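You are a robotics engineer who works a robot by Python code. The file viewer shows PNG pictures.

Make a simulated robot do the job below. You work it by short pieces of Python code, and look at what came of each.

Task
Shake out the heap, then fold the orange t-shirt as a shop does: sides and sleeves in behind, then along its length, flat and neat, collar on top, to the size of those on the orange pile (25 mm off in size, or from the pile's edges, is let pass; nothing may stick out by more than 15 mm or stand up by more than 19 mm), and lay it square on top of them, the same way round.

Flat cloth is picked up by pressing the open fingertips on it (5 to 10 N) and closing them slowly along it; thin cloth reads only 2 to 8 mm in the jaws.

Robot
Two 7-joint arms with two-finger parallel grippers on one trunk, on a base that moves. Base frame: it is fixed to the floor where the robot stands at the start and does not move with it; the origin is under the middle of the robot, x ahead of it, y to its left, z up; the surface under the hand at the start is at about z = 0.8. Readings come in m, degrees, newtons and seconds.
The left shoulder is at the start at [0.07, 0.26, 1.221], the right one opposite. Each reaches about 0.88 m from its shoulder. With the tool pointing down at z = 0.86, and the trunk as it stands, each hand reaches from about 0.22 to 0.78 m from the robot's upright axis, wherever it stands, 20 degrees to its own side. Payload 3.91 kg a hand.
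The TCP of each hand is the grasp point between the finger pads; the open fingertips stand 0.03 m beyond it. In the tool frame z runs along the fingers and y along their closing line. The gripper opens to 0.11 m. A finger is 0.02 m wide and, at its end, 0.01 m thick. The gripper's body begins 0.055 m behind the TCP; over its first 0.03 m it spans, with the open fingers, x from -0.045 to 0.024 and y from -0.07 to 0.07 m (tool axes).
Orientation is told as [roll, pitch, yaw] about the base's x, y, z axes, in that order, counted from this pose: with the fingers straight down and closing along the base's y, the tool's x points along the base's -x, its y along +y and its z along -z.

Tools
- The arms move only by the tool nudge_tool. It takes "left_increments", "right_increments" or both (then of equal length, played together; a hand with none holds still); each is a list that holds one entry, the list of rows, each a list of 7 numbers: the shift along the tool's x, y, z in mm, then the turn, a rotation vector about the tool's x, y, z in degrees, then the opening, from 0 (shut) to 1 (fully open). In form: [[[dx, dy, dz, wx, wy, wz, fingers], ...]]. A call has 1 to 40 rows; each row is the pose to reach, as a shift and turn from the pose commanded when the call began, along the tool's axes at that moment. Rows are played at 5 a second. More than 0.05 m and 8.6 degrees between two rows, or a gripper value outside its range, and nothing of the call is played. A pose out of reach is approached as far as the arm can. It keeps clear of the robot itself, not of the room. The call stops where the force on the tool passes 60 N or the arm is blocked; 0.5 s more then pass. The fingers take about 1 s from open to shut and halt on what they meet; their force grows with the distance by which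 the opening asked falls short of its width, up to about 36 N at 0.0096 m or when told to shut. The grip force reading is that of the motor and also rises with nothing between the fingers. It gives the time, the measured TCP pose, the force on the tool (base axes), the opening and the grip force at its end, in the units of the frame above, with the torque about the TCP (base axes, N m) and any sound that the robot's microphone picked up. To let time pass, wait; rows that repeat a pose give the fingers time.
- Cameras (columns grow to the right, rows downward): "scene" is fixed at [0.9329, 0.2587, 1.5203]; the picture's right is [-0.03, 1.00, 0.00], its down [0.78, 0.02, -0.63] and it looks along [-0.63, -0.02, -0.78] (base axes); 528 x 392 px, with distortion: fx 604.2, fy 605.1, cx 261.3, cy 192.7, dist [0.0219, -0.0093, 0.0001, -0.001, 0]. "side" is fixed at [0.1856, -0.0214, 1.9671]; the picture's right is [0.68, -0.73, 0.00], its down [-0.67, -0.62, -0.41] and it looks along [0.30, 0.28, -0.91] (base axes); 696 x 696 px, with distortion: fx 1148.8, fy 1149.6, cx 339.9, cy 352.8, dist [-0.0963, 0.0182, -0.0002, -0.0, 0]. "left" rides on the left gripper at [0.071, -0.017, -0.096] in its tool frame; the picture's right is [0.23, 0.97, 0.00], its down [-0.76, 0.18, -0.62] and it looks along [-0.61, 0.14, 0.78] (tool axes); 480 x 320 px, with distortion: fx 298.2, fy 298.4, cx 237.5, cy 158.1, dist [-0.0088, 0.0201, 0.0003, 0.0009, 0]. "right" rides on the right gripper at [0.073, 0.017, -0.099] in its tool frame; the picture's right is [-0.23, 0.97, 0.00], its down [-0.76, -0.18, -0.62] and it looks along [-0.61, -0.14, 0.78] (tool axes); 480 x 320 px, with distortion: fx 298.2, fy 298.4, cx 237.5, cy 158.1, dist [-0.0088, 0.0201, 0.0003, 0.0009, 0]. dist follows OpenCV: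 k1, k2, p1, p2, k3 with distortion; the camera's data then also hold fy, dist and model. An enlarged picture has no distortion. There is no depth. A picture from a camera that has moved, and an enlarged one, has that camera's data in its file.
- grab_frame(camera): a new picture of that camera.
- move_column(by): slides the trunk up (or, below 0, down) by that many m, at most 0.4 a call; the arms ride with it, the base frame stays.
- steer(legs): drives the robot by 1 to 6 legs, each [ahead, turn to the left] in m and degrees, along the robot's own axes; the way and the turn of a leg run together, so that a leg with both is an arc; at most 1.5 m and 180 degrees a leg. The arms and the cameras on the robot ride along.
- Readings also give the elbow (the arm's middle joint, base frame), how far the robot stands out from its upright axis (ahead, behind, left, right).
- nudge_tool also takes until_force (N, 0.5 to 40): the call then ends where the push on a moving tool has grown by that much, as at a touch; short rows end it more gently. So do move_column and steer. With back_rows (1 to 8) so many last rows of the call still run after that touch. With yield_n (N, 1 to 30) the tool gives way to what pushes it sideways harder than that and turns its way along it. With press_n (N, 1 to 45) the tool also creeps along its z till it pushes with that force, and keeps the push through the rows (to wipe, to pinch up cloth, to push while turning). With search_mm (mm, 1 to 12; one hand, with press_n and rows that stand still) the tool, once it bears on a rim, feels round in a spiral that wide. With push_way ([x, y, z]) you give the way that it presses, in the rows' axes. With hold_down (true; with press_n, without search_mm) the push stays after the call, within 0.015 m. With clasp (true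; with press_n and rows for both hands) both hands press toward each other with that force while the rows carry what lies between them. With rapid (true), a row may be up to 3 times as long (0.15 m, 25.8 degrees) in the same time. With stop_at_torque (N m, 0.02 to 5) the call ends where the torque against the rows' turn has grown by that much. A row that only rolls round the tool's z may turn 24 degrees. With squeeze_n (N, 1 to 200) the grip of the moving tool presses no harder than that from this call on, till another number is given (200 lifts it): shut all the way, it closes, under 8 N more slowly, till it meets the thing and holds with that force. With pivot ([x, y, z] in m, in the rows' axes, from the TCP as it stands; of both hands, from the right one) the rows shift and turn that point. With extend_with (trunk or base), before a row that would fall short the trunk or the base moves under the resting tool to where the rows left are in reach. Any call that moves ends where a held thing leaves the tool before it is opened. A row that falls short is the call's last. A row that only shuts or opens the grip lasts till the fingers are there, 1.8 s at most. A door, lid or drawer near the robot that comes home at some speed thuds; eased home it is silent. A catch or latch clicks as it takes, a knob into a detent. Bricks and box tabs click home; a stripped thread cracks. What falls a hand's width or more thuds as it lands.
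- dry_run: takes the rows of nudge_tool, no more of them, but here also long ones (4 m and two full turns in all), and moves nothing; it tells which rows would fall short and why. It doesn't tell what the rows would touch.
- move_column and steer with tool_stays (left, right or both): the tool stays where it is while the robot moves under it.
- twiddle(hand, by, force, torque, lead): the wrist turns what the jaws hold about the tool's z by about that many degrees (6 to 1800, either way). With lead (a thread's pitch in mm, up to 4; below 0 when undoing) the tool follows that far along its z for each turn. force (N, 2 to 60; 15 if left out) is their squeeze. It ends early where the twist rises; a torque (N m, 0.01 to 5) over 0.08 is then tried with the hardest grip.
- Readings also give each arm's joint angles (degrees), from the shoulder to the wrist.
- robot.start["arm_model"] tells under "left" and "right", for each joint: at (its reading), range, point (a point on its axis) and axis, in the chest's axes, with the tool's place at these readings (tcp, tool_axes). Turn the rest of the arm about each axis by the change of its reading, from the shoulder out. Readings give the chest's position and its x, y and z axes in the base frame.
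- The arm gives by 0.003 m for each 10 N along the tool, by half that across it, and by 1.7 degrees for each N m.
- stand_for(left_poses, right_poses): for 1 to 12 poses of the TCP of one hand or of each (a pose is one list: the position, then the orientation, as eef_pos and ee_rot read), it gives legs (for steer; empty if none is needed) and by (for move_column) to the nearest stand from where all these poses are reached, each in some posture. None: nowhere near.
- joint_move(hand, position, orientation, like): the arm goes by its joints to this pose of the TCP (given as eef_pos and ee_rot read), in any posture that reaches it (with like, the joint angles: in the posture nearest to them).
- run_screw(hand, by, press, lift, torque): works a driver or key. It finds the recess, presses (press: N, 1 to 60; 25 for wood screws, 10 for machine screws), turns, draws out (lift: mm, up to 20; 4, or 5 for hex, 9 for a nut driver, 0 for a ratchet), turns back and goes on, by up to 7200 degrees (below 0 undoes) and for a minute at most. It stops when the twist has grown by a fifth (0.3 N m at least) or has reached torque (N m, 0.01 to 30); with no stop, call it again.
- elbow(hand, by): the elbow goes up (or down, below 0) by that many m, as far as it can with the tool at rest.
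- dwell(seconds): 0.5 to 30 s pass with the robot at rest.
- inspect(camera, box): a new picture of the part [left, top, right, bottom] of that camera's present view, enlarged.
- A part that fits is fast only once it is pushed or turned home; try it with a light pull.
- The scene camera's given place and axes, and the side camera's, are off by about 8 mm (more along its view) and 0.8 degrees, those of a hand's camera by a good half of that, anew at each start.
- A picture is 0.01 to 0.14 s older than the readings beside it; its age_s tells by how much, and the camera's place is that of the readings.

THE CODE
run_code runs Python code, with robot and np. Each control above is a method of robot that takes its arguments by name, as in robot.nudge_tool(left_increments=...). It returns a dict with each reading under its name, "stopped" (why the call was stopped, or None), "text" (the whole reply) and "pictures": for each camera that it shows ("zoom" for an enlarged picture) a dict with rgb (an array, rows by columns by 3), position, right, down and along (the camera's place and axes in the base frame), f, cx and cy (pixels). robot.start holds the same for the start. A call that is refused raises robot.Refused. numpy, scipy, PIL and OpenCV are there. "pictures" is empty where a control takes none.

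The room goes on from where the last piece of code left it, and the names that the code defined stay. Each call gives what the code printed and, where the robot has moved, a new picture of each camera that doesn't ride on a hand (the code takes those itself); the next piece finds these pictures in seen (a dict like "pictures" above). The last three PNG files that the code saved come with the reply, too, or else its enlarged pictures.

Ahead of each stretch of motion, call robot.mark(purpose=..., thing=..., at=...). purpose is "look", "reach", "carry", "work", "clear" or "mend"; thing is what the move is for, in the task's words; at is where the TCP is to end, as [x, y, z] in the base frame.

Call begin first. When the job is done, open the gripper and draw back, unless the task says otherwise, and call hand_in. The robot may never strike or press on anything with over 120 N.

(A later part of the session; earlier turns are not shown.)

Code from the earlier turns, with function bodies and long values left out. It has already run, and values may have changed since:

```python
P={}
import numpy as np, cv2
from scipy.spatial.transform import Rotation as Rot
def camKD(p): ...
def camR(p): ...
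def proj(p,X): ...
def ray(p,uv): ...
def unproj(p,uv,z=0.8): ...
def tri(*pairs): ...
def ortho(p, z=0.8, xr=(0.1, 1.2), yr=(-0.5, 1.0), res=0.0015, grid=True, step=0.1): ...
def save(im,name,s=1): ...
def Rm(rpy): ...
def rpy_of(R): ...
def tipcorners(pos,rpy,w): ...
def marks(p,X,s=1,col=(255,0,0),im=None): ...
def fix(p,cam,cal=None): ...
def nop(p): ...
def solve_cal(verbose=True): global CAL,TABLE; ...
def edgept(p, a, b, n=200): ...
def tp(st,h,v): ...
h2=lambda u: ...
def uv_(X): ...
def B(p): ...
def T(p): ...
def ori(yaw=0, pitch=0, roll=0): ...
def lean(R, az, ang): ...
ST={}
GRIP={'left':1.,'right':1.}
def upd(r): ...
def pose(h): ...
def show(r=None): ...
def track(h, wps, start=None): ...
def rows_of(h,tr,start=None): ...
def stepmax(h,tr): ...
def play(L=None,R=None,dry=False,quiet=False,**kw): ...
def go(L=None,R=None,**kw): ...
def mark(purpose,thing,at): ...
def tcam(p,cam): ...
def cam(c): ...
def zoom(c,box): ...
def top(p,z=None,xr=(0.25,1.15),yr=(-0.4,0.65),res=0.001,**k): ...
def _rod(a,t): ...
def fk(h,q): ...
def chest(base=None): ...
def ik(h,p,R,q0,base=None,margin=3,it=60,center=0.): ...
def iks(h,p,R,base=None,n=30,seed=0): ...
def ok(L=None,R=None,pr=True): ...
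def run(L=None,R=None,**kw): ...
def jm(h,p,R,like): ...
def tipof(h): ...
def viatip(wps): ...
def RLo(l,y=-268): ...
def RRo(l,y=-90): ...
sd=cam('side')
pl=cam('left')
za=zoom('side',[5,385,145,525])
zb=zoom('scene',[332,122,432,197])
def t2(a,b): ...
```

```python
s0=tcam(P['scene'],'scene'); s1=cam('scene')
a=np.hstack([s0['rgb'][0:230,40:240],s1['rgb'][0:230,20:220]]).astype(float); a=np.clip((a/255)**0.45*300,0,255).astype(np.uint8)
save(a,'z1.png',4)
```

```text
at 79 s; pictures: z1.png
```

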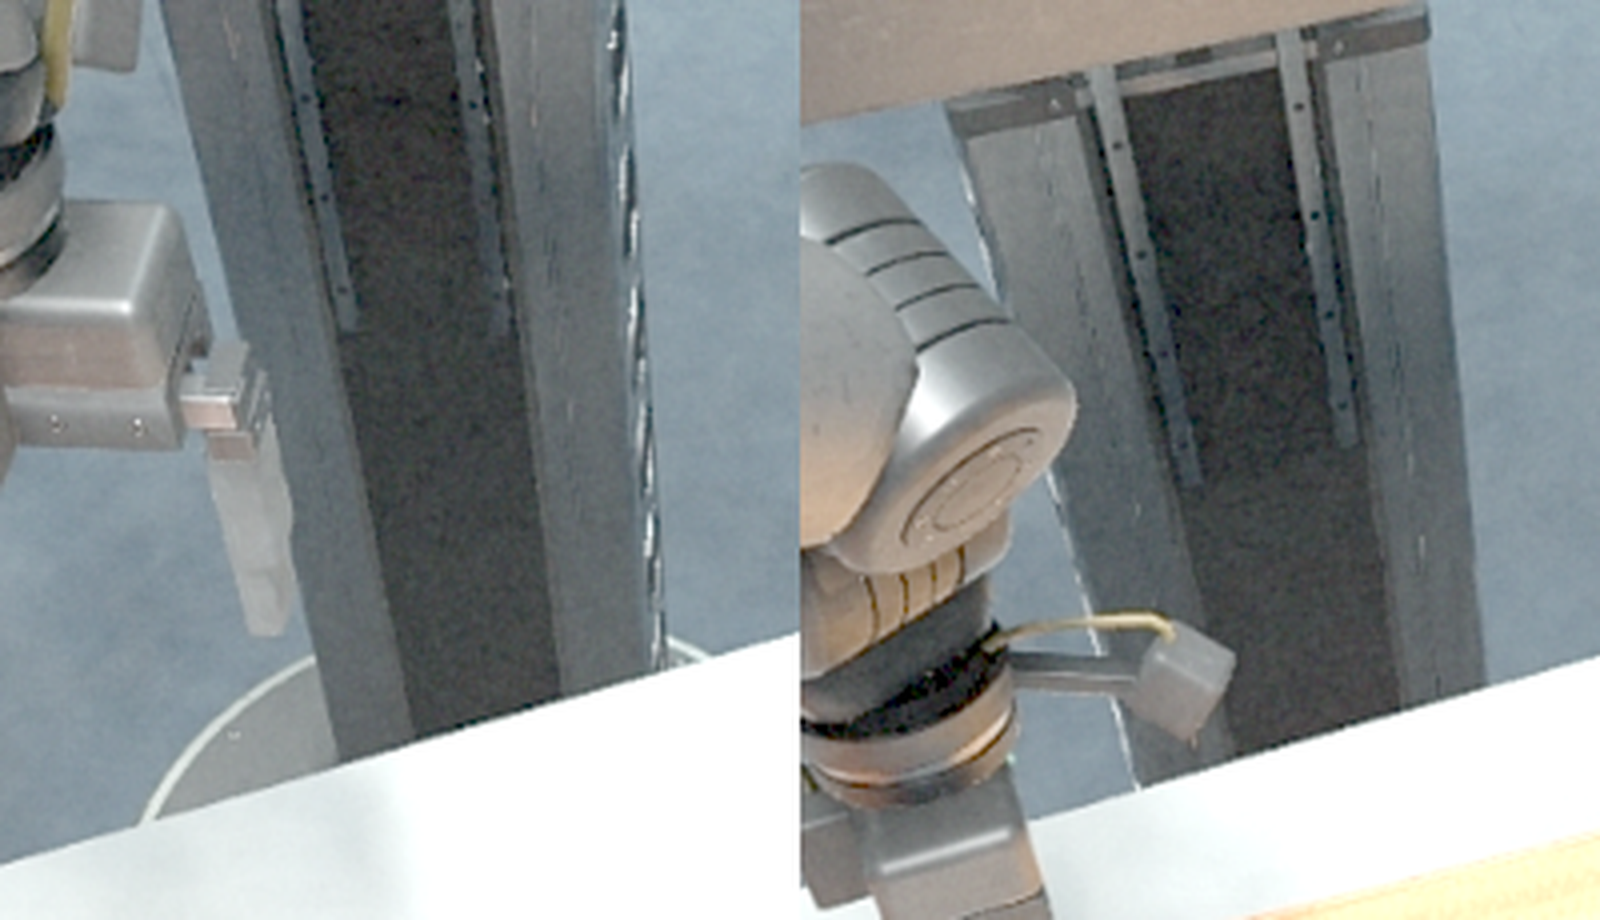

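```python
def inrobot(p,b):
    c=T([b[0],b[1],0]); Rz=Rot.from_euler('z',b[2]-24.33,degrees=True).as_matrix(); q=dict(p)
    q['position']=(p['position']-c)@Rz
    for k in('right','down','along'): q[k]=p[k]@Rz
    return q
r0=inrobot(s0,[0,0,0]); r1=inrobot(s1,ST['robot x, y, heading'])
for a,b in [((305,97),(1162,352)),((325,198),(1162,352)),((342,289),(1180,443)),((473,104),(1314,215)),((505,290),(1343,406)),((350,330),(1192,487))]:
    print(tri((r0,[a[0]/4+40,a[1]/4]),(r1,[(b[0]-800)/4+20,b[1]/4])))
for x in(0.05,0.08,0.1,0.12,0.15):
    d=ray(r1,[[(900-800)/4+20,105/4],[(1400-800)/4+20,8/4],[(970-800)/4+20,140/4],[(1430-800)/4+20,45/4]]); t=(x-r1['position'][0])/d[:,0]; print(x,(r1['position']+d*t[:,None]).round(3).tolist())
```

```text
(array([-0.03219983, -0.04393571,  0.80641657]), [0.021497145081535305, 0.02149714508153528])
(array([-0.06701709, -0.04473196,  0.74764937]), [0.0014426968075648347, 0.0014426968075647434])
(array([-0.06919793, -0.04575123,  0.68649117]), [0.001509318980431772, 0.001509318980431666])
(array([-0.06674834,  0.03771852,  0.80774193]), [0.0006617770613177004, 0.0006617770613177827])
(array([-0.07609821,  0.039344  ,  0.68119172]), [0.0009138768142373014, 0.0009138768142373822])
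(array([-0.06577333, -0.04500904,  0.66002114]), [0.000627156195702328, 0.0006271561957022997])
0.05 [[0.05, -0.128, 0.989], [0.05, 0.062, 0.987], [0.05, -0.107, 0.969], [0.05, 0.072, 0.968]]
0.08 [[0.08, -0.128, 1.009], [0.08, 0.055, 1.007], [0.08, -0.108, 0.99], [0.08, 0.065, 0.989]]
0.1 [[0.1, -0.128, 1.023], [0.1, 0.05, 1.021], [0.1, -0.108, 1.003], [0.1, 0.06, 1.003]]
0.12 [[0.12, -0.128, 1.036], [0.12, 0.045, 1.034], [0.12, -0.109, 1.017], [0.12, 0.055, 1.017]]
0.15 [[0.15, -0.128, 1.056], [0.15, 0.038, 1.054], [0.15, -0.11, 1.038], [0.15, 0.048, 1.038]]
at 79 s; pictures: none, as the robot has not moved
```

```python
RG=lean(ori(-138),0,-6)
tip=np.array([0.465,0.2905,0.818]); tcp=tip-0.03*RG[:,2]
L=track('left',[(16,tcp-0.05*RG[:,2],RG,0.28)])
mark('reach','shoulder of the t-shirt',tcp)
run(L,None)
pl=cam('left'); 
im=marks(pl,np.array([[0.4591,0.2846,0.8328],[0.4733,0.2976,0.8387],[0.4173,0.3123,0.8415]]),s=2,col=(0,255,0))
im=marks(pl,np.array([tip+RG@[x,y,0] for x in(-.009,.009) for y in(-.0155,.0155)]),s=2,im=im); save(im,'l.png')
```

```text
stopped: None
left [0.4732 0.2904 0.8968] ypr [-137.4    4.2   -4.1] w 0.0308 gf 0.1 F [ 0.1  0.  -0.2] elb [0.45 0.49 1.26] q [101.5, 47.0, -122.8, 129.0, -67.3, -3.0, 31.0]
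right [ 0.4324 -0.2     0.846 ] ypr [-89.9   0.1   9.7] w 0.0029 gf 12.4 F [0.5 0.2 0.4] elb [ 0.54 -0.35  1.22] q [93.0, 12.8, -129.6, 138.5, -65.2, -34.4, -60.2]
t 83.0 base [ 0.1   -0.019] -0.4 chest z 1.222
at 83 s; pictures: scene, side, l.png
```

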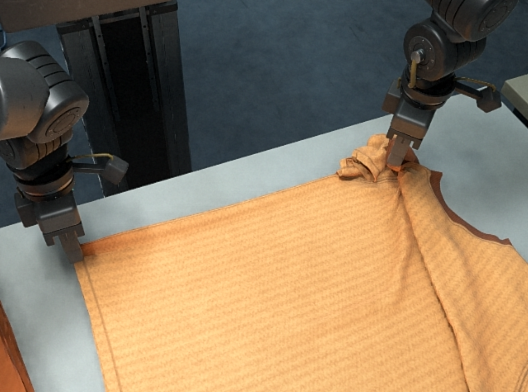

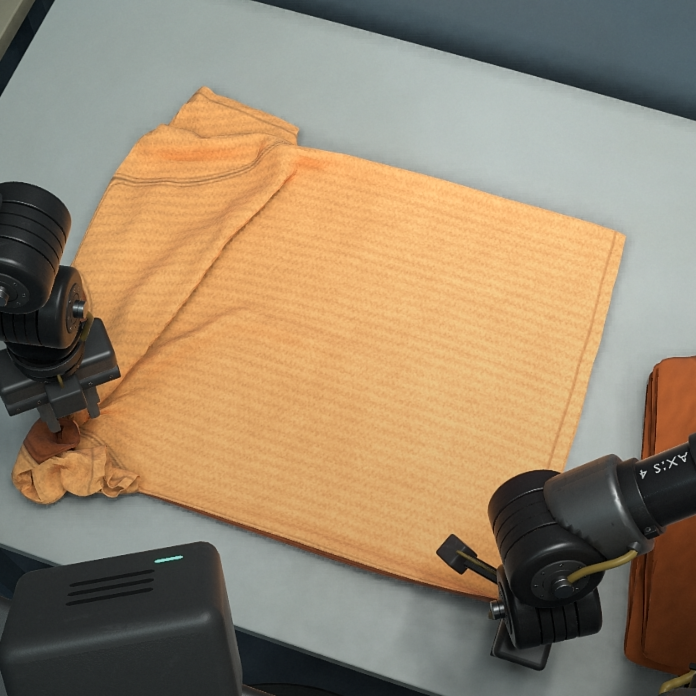

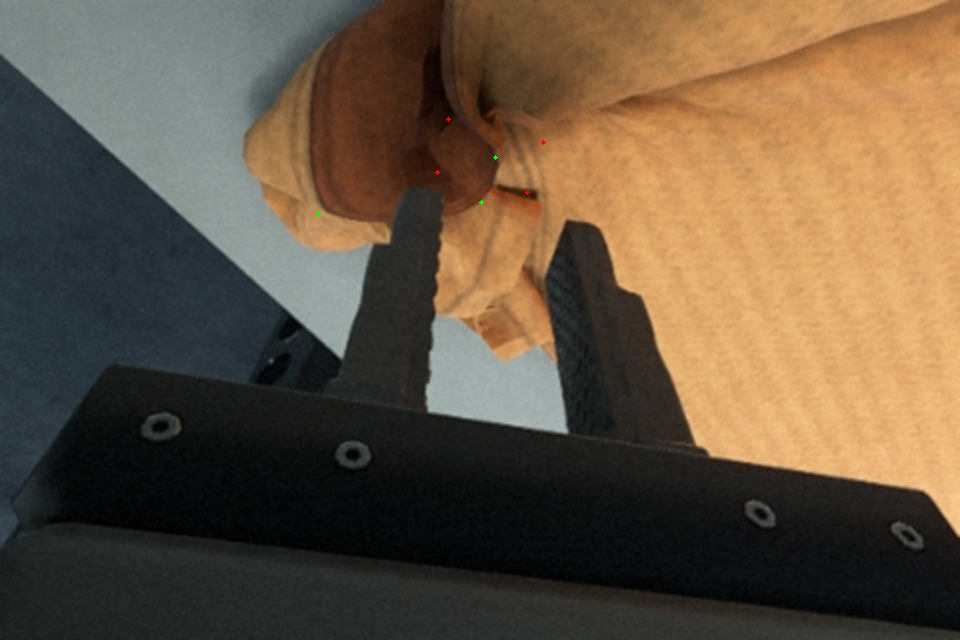

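```python
tip=np.array([0.466,0.2925,0.820]); tcp=tip-0.03*RG[:,2]
run(track('left',[(4,tcp,RG,0.28),(3,None,None,0),(2,None,None,0)]),None)
pl=cam('left'); save(pl['rgb'],'l0.png',2)
if ST['left_grip_width']>0.0015:
    R2=lean(ori(-158),0,-4)
    mark('work','smooth the shoulder of the t-shirt',[0.495,0.432,0.845])
    run(track('left',viatip([(5,[0.478,0.345,0.862],lean(ori(-148),0,-6),0),(5,[0.492,0.415,0.84],R2,0),(3,[0.495,0.432,0.815],R2,0)])),None)
    pl=cam('left'); save(pl['rgb'],'l.png',2)
    sd=cam('side'); save(top(sd),'o.png')
```

```text
stopped: None
left [0.4693 0.2926 0.8499] ypr [-138.1    4.8   -4.1] w 0.0025 gf 13.4 F [ 0.2 -0.1  0.1] elb [0.45 0.49 1.23] q [94.3, 46.7, -123.8, 124.8, -64.0, -8.3, 26.1]
right [ 0.4325 -0.2001  0.8461] ypr [-89.9   0.1   9.8] w 0.0029 gf 11.6 F [0.4 0.  0.4] elb [ 0.54 -0.35  1.22] q [93.0, 12.8, -129.6, 138.5, -65.2, -34.4, -60.2]
t 90.7 base [ 0.1   -0.019] -0.4 chest z 1.2219
stopped: None
left [0.4968 0.4322 0.8403] ypr [-158.1    3.6   -1.4] w 0.0025 gf 13.0 F [ 0.1 -1.2  0.6] elb [0.36 0.57 1.22] q [95.2, 64.0, -124.4, 109.8, -63.9, -4.8, -24.2]
right [ 0.4325 -0.2     0.8461] ypr [-89.9   0.1   9.7] w 0.0029 gf 11.4 F [0.6 0.4 0.5] elb [ 0.54 -0.35  1.22] q [92.9, 12.8, -129.6, 138.4, -65.1, -34.5, -60.3]
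t 93.7 base [ 0.1   -0.019] -0.4 chest z 1.2225
at 94 s; pictures: scene, side, l0.png, l.png, o.png
```

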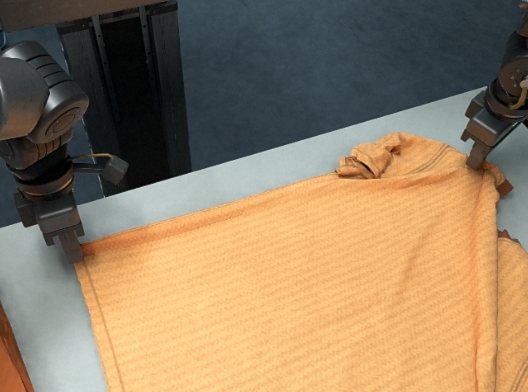

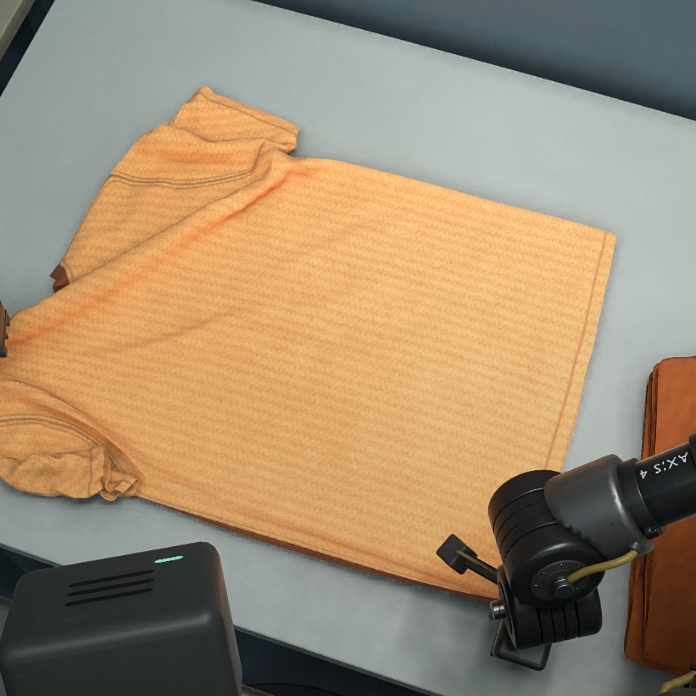

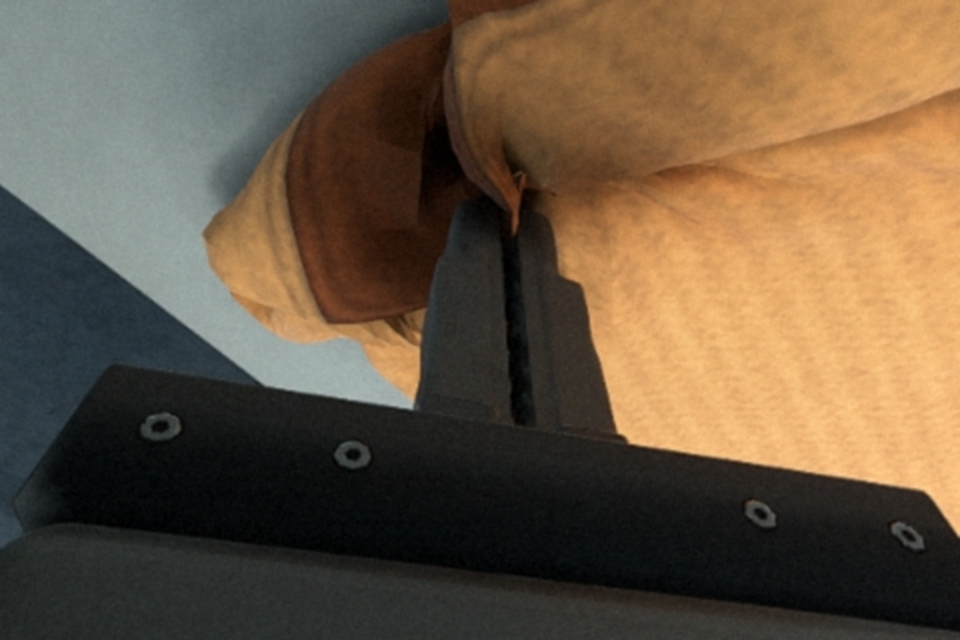

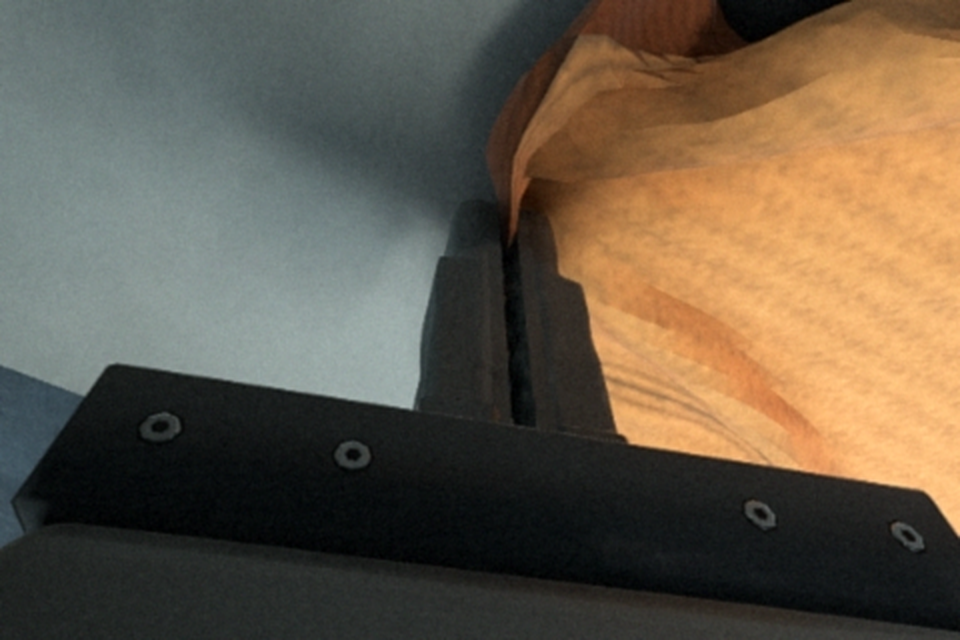

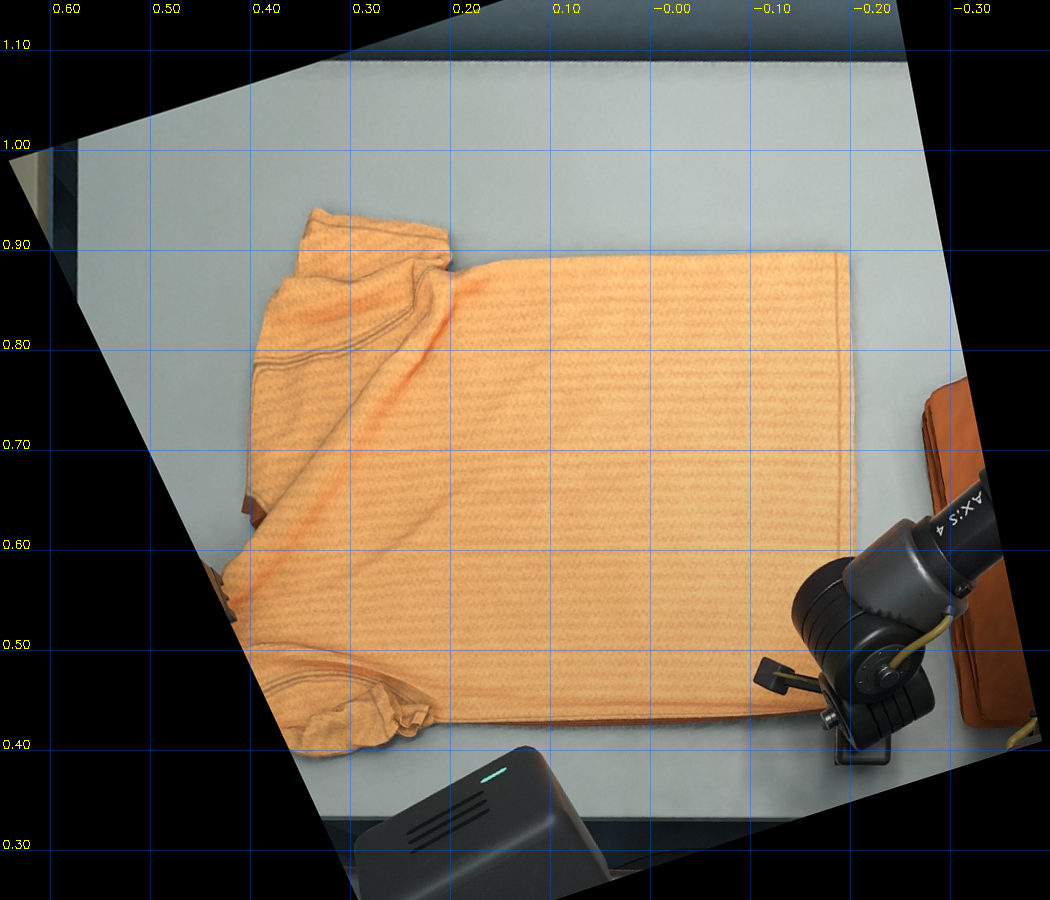

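```python
RG=lean(ori(-180),0,12)
tip=np.array([0.725,0.392,0.808]); tcp=tip-0.03*RG[:,2]
p,Rc=pose('left')
L=track('left',[(2,p-[0,0,0.003],None,0.2),(3,p+[0,0.004,0.05],None,0.3),(8,tcp-0.07*RG[:,2],RG,0.38)])
mark('reach','far shoulder of the t-shirt',tcp)
run(L,None)
pl=cam('left'); 
save(marks(pl,np.array([tip+RG@[x,y,0] for x in(-.009,.009) for y in(-.021,.021)]),s=2),'l.png')
save(top(pl,xr=(0.35,0.85),yr=(0.15,0.6),res=0.0006,step=0.05),'o.png')
```

```text
stopped: None
left [0.7041 0.3927 0.9066] ypr [-179.6  -11.9    0.1] w 0.0407 gf 0.0 F [-0.1 -0.   0.7] elb [0.45 0.49 1.25] q [98.5, 46.3, -118.1, 83.5, -59.5, 0.9, -51.2]
right [ 0.4322 -0.1999  0.8462] ypr [-89.9   0.1   9.8] w 0.0029 gf 11.6 F [0.2 0.2 0.3] elb [ 0.54 -0.35  1.22] q [93.4, 12.7, -129.5, 138.8, -65.2, -34.2, -59.9]
t 97.2 base [ 0.1   -0.019] -0.4 chest z 1.2195
at 97 s; pictures: scene, side, l.png, o.png
```

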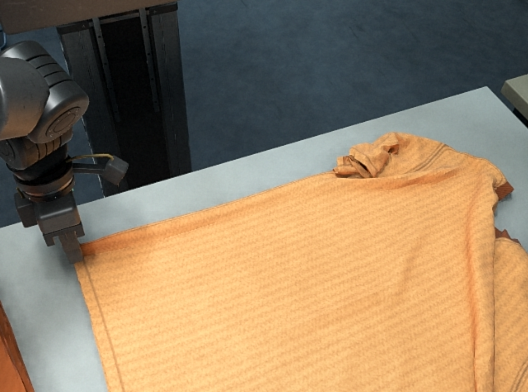

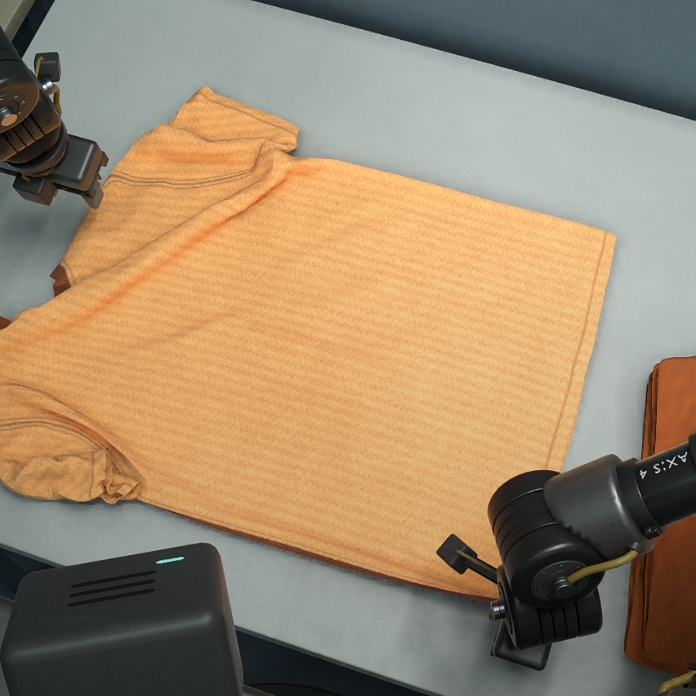

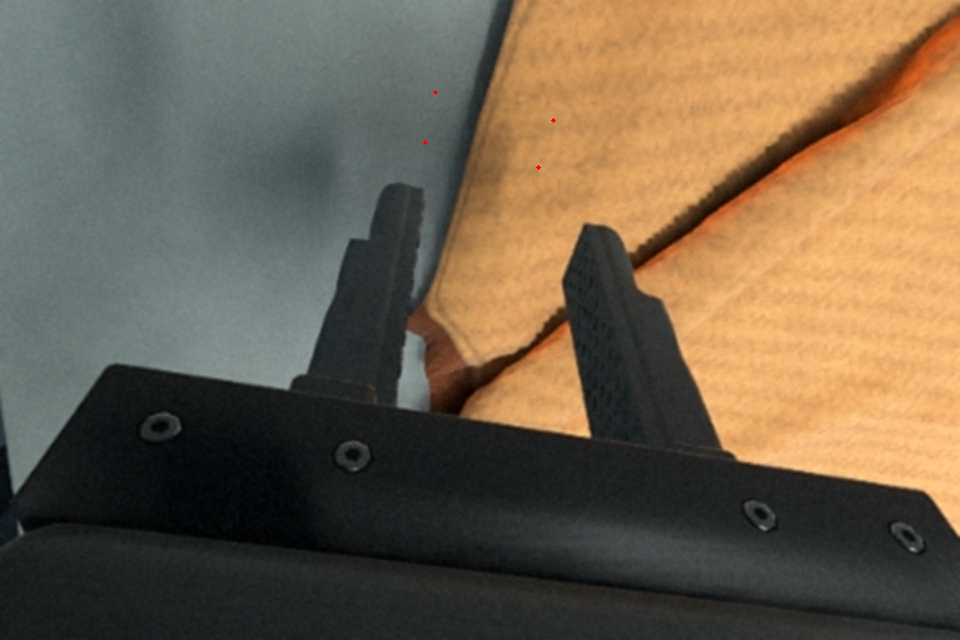

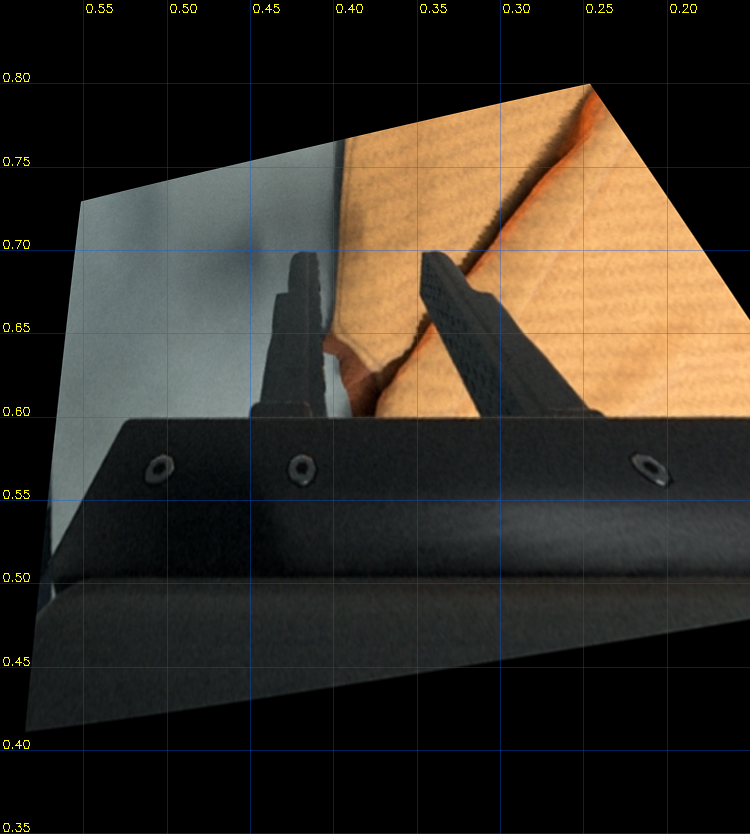

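```python
def pinch(hs,press=6,n0=3,n1=6):
    tr={}
    for h in hs:
        p,R=pose(h); g=GRIP[h]
        tr[h]=[(p,R,g)]*n0+[(p,R,g*(1-(i+1)/n1)) for i in range(n1)]+[(p,R,0.)]*2
    return play(tr.get('left'),tr.get('right'),press_n=press)
tip=np.array([0.725,0.388,0.809]); tcp=tip-0.03*RG[:,2]
run(track('left',[(4,tcp,RG,0.38)]),None)
r=pinch(['left']); print(r['text'][:300]); print(tipof('left'))
pl=cam('left'); save(pl['rgb'],'l.png',2)
```

```text
stopped: None
left [0.7188 0.3876 0.8374] ypr [179.8 -12.2  -0.3] w 0.0407 gf 0.1 F [ 0.  -0.2  0.6] elb [0.47 0.47 1.2 ] q [89.7, 42.1, -118.5, 75.0, -52.4, -0.4, -54.5]
right [ 0.4324 -0.2001  0.8462] ypr [-89.9   0.1   9.8] w 0.0029 gf 11.8 F [0.5 0.1 0.5] elb [ 0.54 -0.35  1.22] q [93.4, 12.7, -129.5, 138.8, -65.2, -34.2, -59.9]
t 98.4 base [ 0.1   -0.019] -0.4 chest z 1.2195
stopped: None
left [0.7208 0.3874 0.8336] ypr [180.  -12.4   0. ] w 0.0032 gf 7.1 F [-1.2  0.1  6.4] elb [0.47 0.47 1.2 ] q [89.0, 41.8, -118.2, 73.9, -51.7, -0.1, -54.9]
right [ 0.4318 -0.2004  0.8463] ypr [-89.9   0.1   9.8] w 0.0029 gf 11.8 F [0.3 0.3 0.4] elb [ 0.54 -0.35  1.22] q [93.4, 12.7, -129.5, 138.8, -65.2, -34.1, -59.9]
t 106.7 base [ 0.1   -0.019] -0.4 chest z 1.2195
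time: 106.7
left_eef_pos: [0.4972, 0.65, 0.8336]
left_ee_rot: [0.0, 12.4, -155.7]
left_wrist_force: [-1.1, -0.4, 6.4]
left_mean force: [-0.54, -0.3, 5.49]
left_moment: [-0.02, 0.04, 0.02]
left_grip_width: 0.0032
left_gripper_force: 7.1
left_joint angles: [89.0, 41.8, -118.2, 73.9, -51.7, -0.1, -54.9
[0.72727906 0.38742644 0.80429983]
at 107 s; pictures: scene, side, l.png
```

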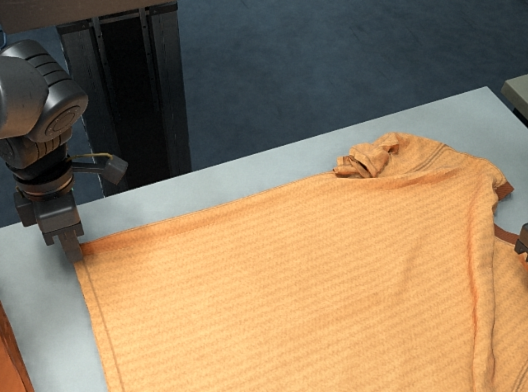

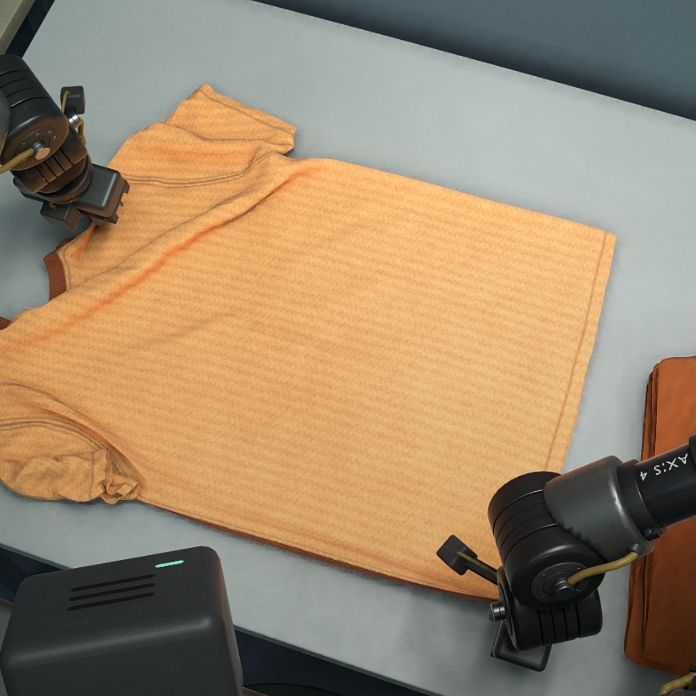

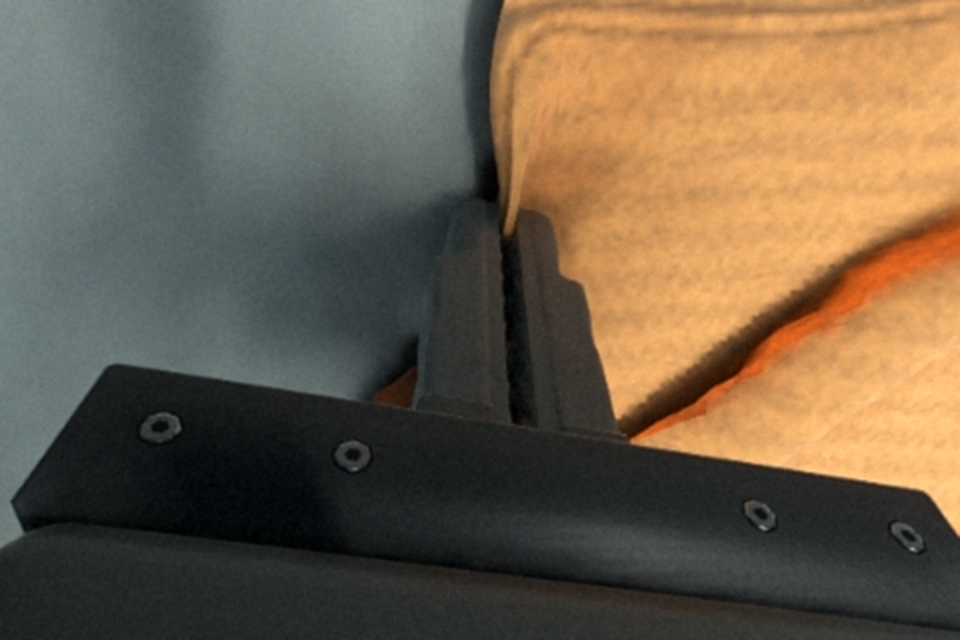

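```python
R2=lean(ori(-202),10,22)
mark('work','smooth the shoulder of the t-shirt',[0.80,0.43,0.84])
run(track('left',viatip([(3,[0.735,0.395,0.835],lean(ori(-184),0,14),0),(6,[0.795,0.425,0.835],R2,0),(3,[0.806,0.430,0.815],R2,0)])),None)
pl=cam('left'); save(pl['rgb'],'l.png',2)
sd=cam('side'); save(top(sd),'o.png')
```

```text
stopped: None
left [0.797  0.4284 0.8358] ypr [155.9 -18.2 -12.2] w 0.0029 gf 6.8 F [-1.1 -0.4  1.6] elb [0.49 0.44 1.19] q [87.8, 35.8, -124.0, 56.5, -41.3, 3.3, -82.5]
right [ 0.4324 -0.2001  0.8462] ypr [-89.9   0.1   9.8] w 0.0029 gf 12.2 F [0.1 0.3 0.4] elb [ 0.54 -0.35  1.22] q [93.4, 12.7, -129.5, 138.8, -65.2, -34.2, -59.9]
t 109.5 base [ 0.1   -0.019] -0.4 chest z 1.2195
at 110 s; pictures: scene, side, l.png, o.png
```

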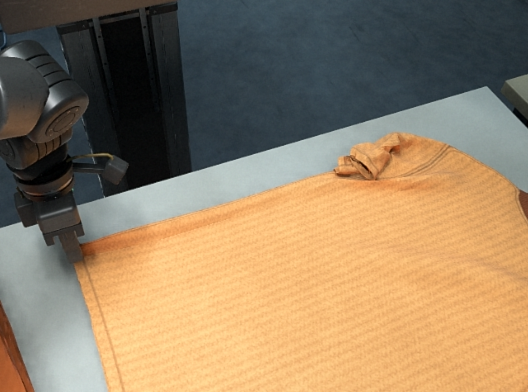

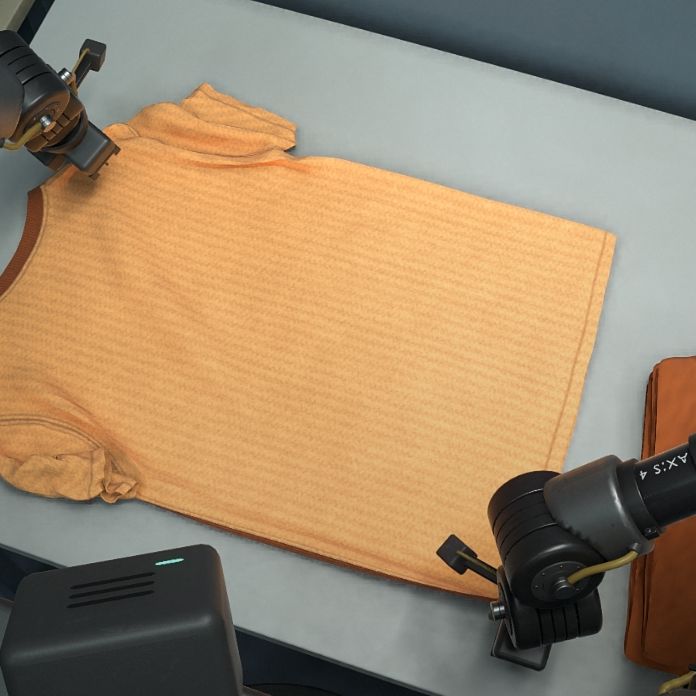

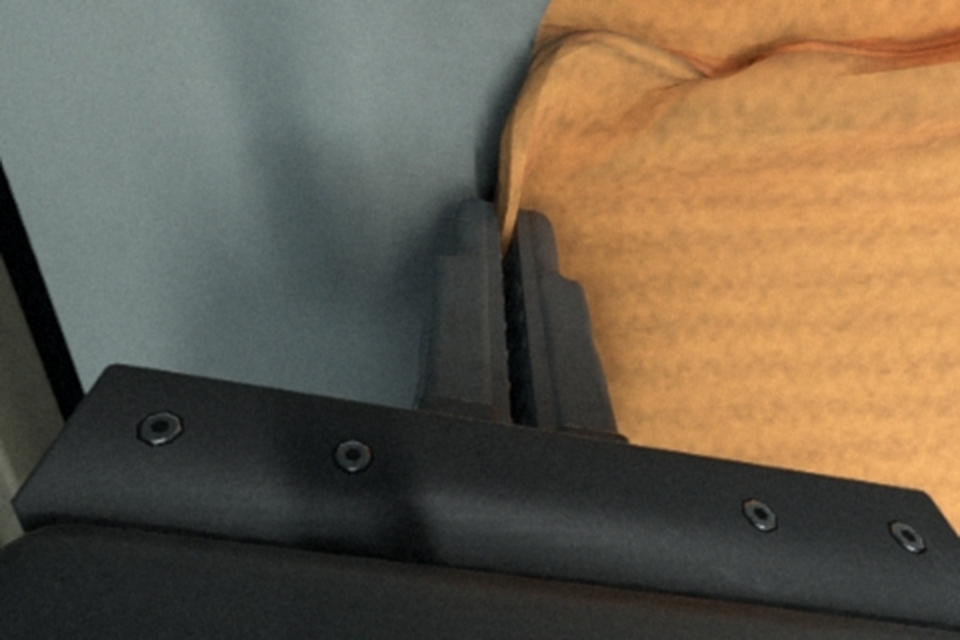

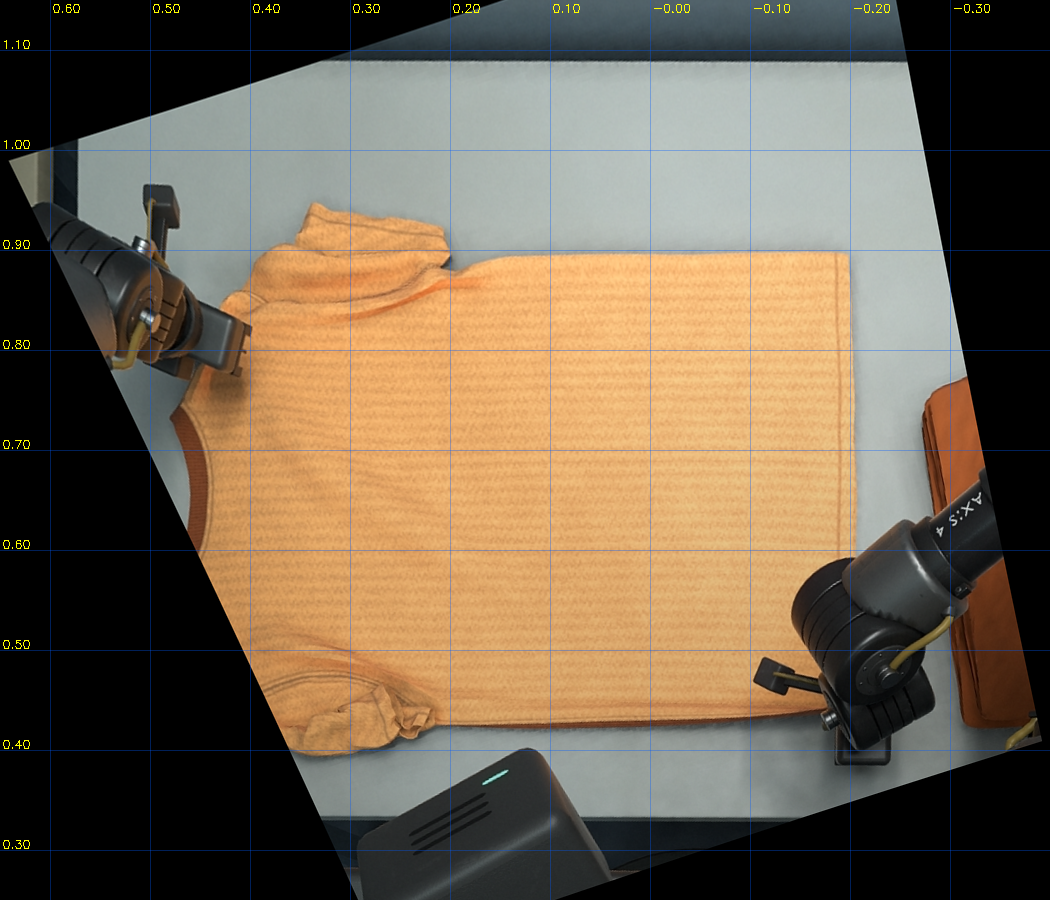

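```python
p,Rc=pose('left')
mark('reach','near sleeve of the t-shirt',[0.47,0.265,0.84])
L=track('left',[(2,p-[0,0,0.002],None,0.25),(3,p+[-0.01,0.006,0.06],None,0.35),(6,[0.68,0.40,1.04],lean(ori(-185),0,6),0.5)])
run(L,None)
pl=cam('left'); sd=cam('side'); sc=cam('scene')
save(top(pl,xr=(0.3,0.85),yr=(0.1,0.6),res=0.0006,step=0.05),'o.png')
za=zoom('side',[0,390,150,520]); zb=zoom('scene',[330,120,440,200])
save(za['rgb'],'z1.png',1.8); save(zb['rgb'],'z2.png',2.4)
```

```text
stopped: None
left [0.6787 0.4006 1.0394] ypr [175.   -6.1  -0.5] w 0.0553 gf 0.0 F [-0.1 -0.   0.3] elb [0.43 0.49 1.33] q [116.0, 46.1, -120.7, 86.1, -74.9, 14.7, -56.3]
right [ 0.4324 -0.2     0.8461] ypr [-89.9   0.1   9.7] w 0.0029 gf 11.7 F [0.2 0.  0.5] elb [ 0.54 -0.35  1.22] q [93.1, 12.8, -129.6, 138.6, -65.2, -34.3, -60.1]
t 113.3 base [ 0.1   -0.019] -0.4 chest z 1.2209
at 113 s; pictures: scene, side, o.png, z1.png, z2.png
```

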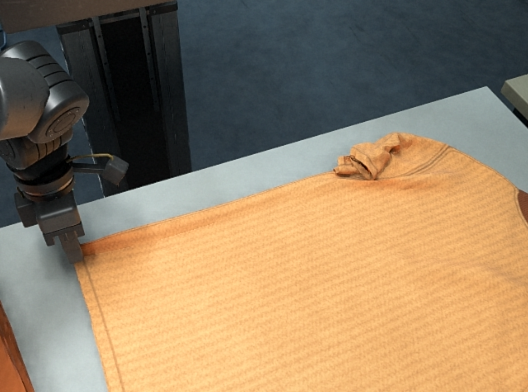

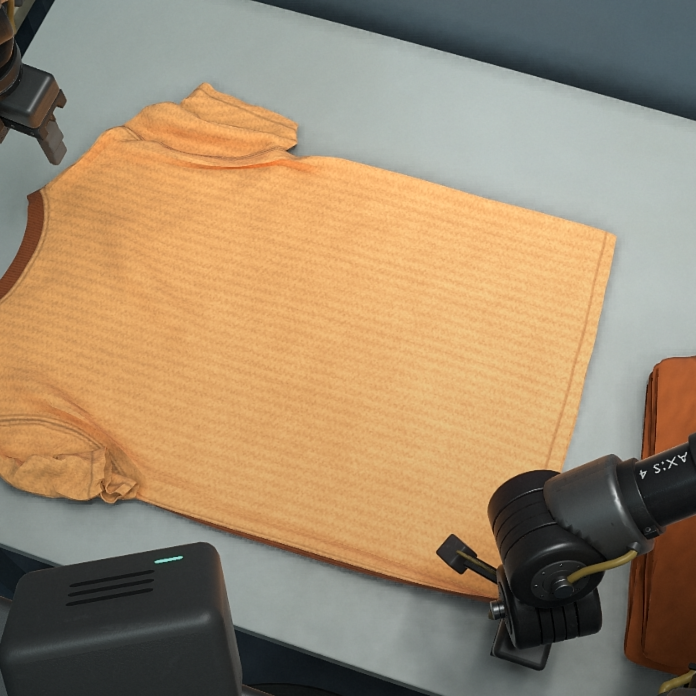

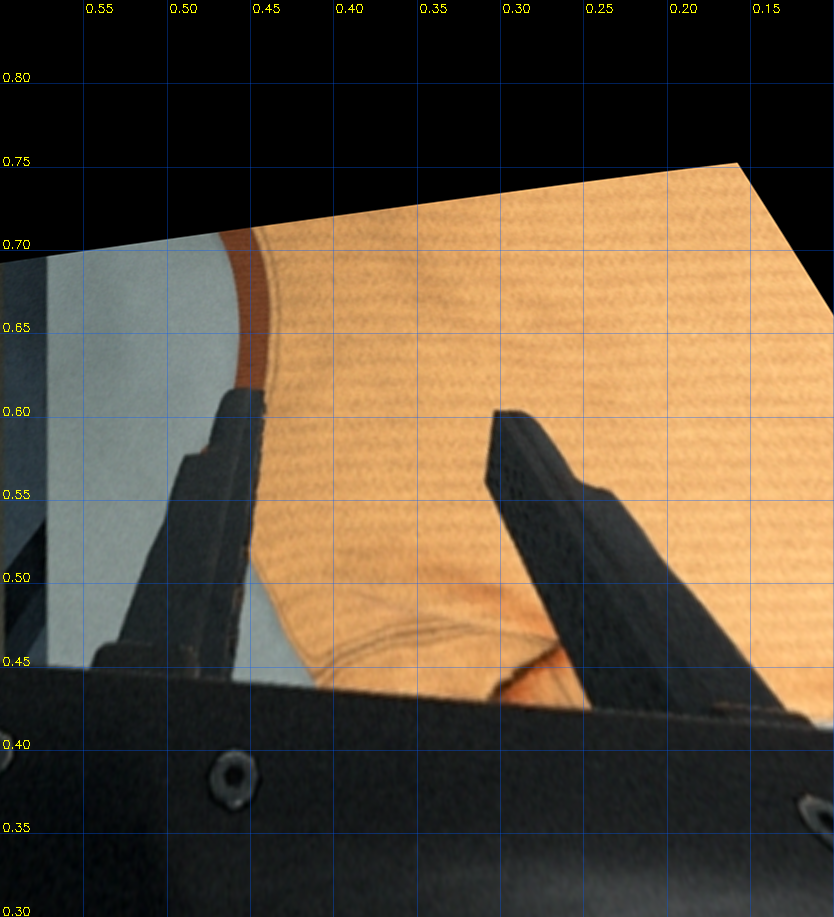

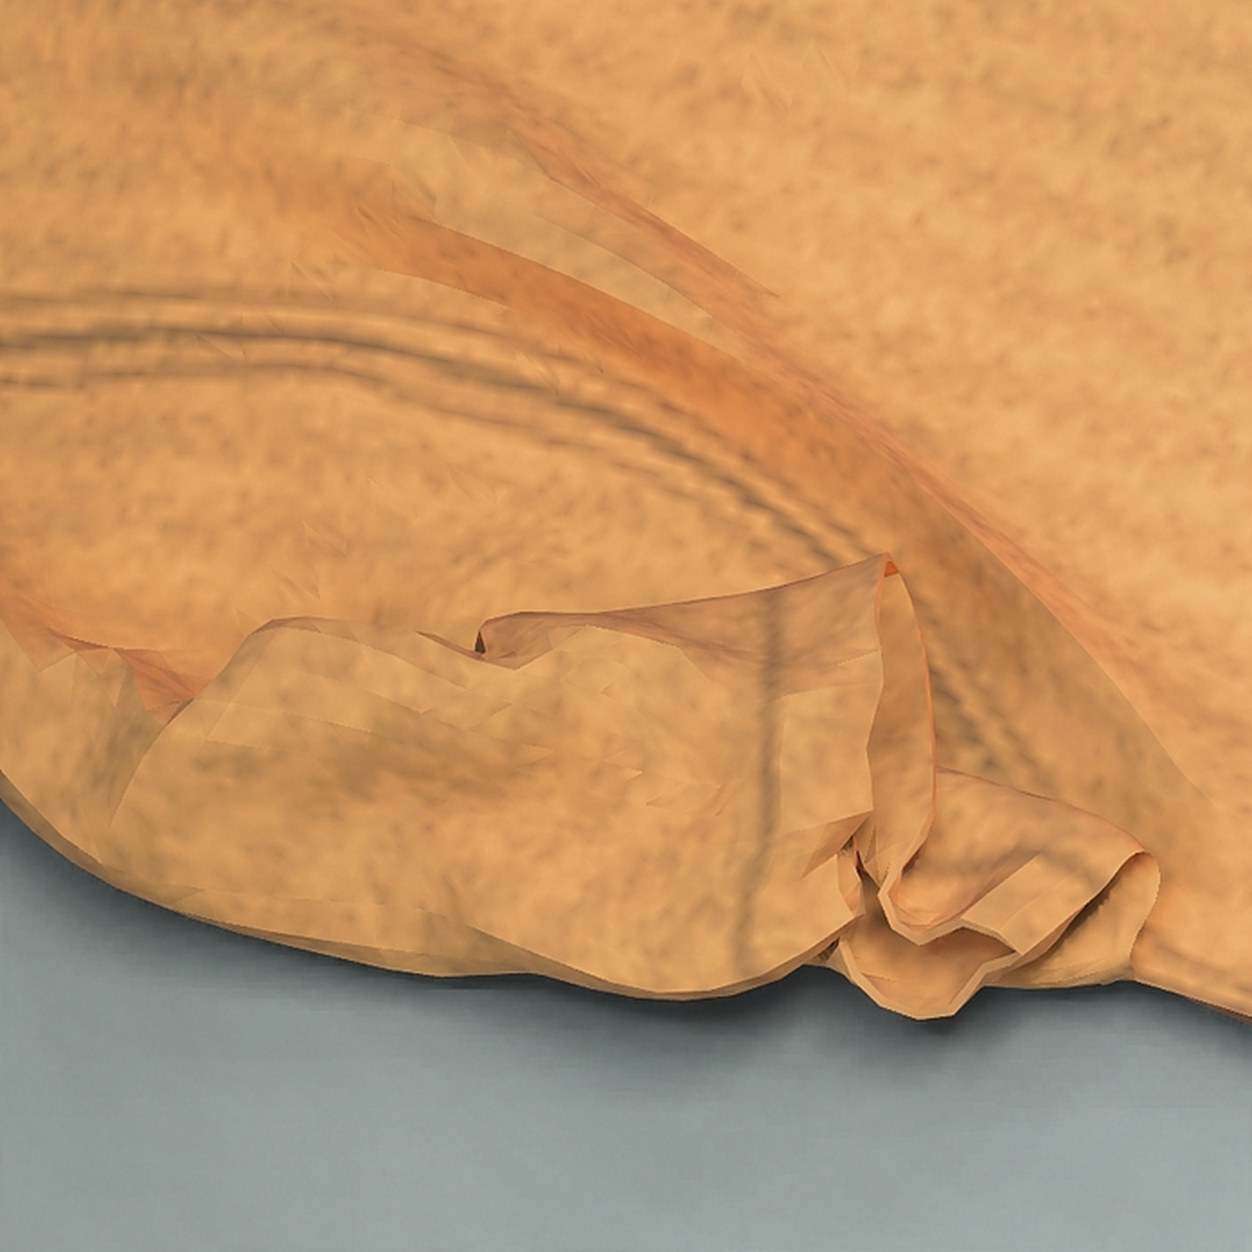

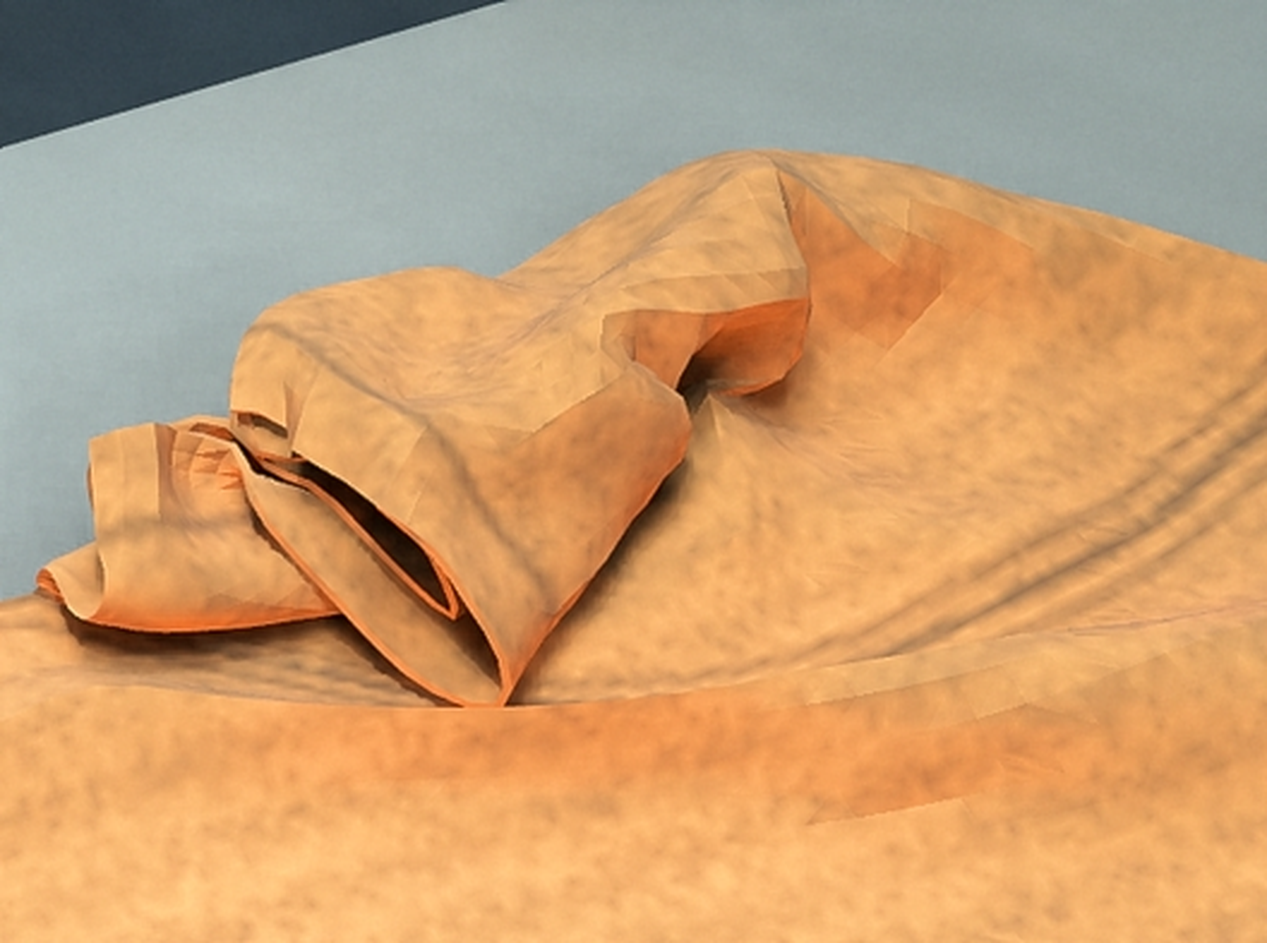

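```python
zf=zoom('side',[170,70,310,180]); save(zf['rgb'],'z0.png',1.6)
RG=lean(ori(-268),0,-6)
mark('reach','near sleeve of the t-shirt',[0.45,0.25,0.84])
run(track('left',[(5,[0.58,0.31,1.0],lean(ori(-222),0,0),0.5),(6,[0.462,0.245,0.91],RG,0.5)]),None)
pl=cam('left'); save(pl['rgb'],'l.png',2)
u=proj(pl,[[0.44,0.245,0.825]])[0]; zl=zoom('left',[u[0]-85,max(0,u[1]-60),u[0]+85,u[1]+60]); save(zl['rgb'],'z1.png',3)
```

```text
stopped: None
left [0.4625 0.2448 0.9104] ypr [92.1  0.4  6.1] w 0.0553 gf 0.1 F [ 0.1 -0.4 -0.3] elb [0.47 0.46 1.27] q [102.7, 39.6, -121.4, 133.2, -66.5, -2.1, -88.2]
right [ 0.4324 -0.2001  0.8461] ypr [-89.9   0.1   9.8] w 0.0029 gf 12.1 F [0.2 0.1 0.6] elb [ 0.54 -0.35  1.22] q [93.1, 12.8, -129.6, 138.6, -65.2, -34.3, -60.1]
t 116.7 base [ 0.1   -0.019] -0.4 chest z 1.2212
at 117 s; pictures: scene, side, z0.png, l.png, z1.png
```

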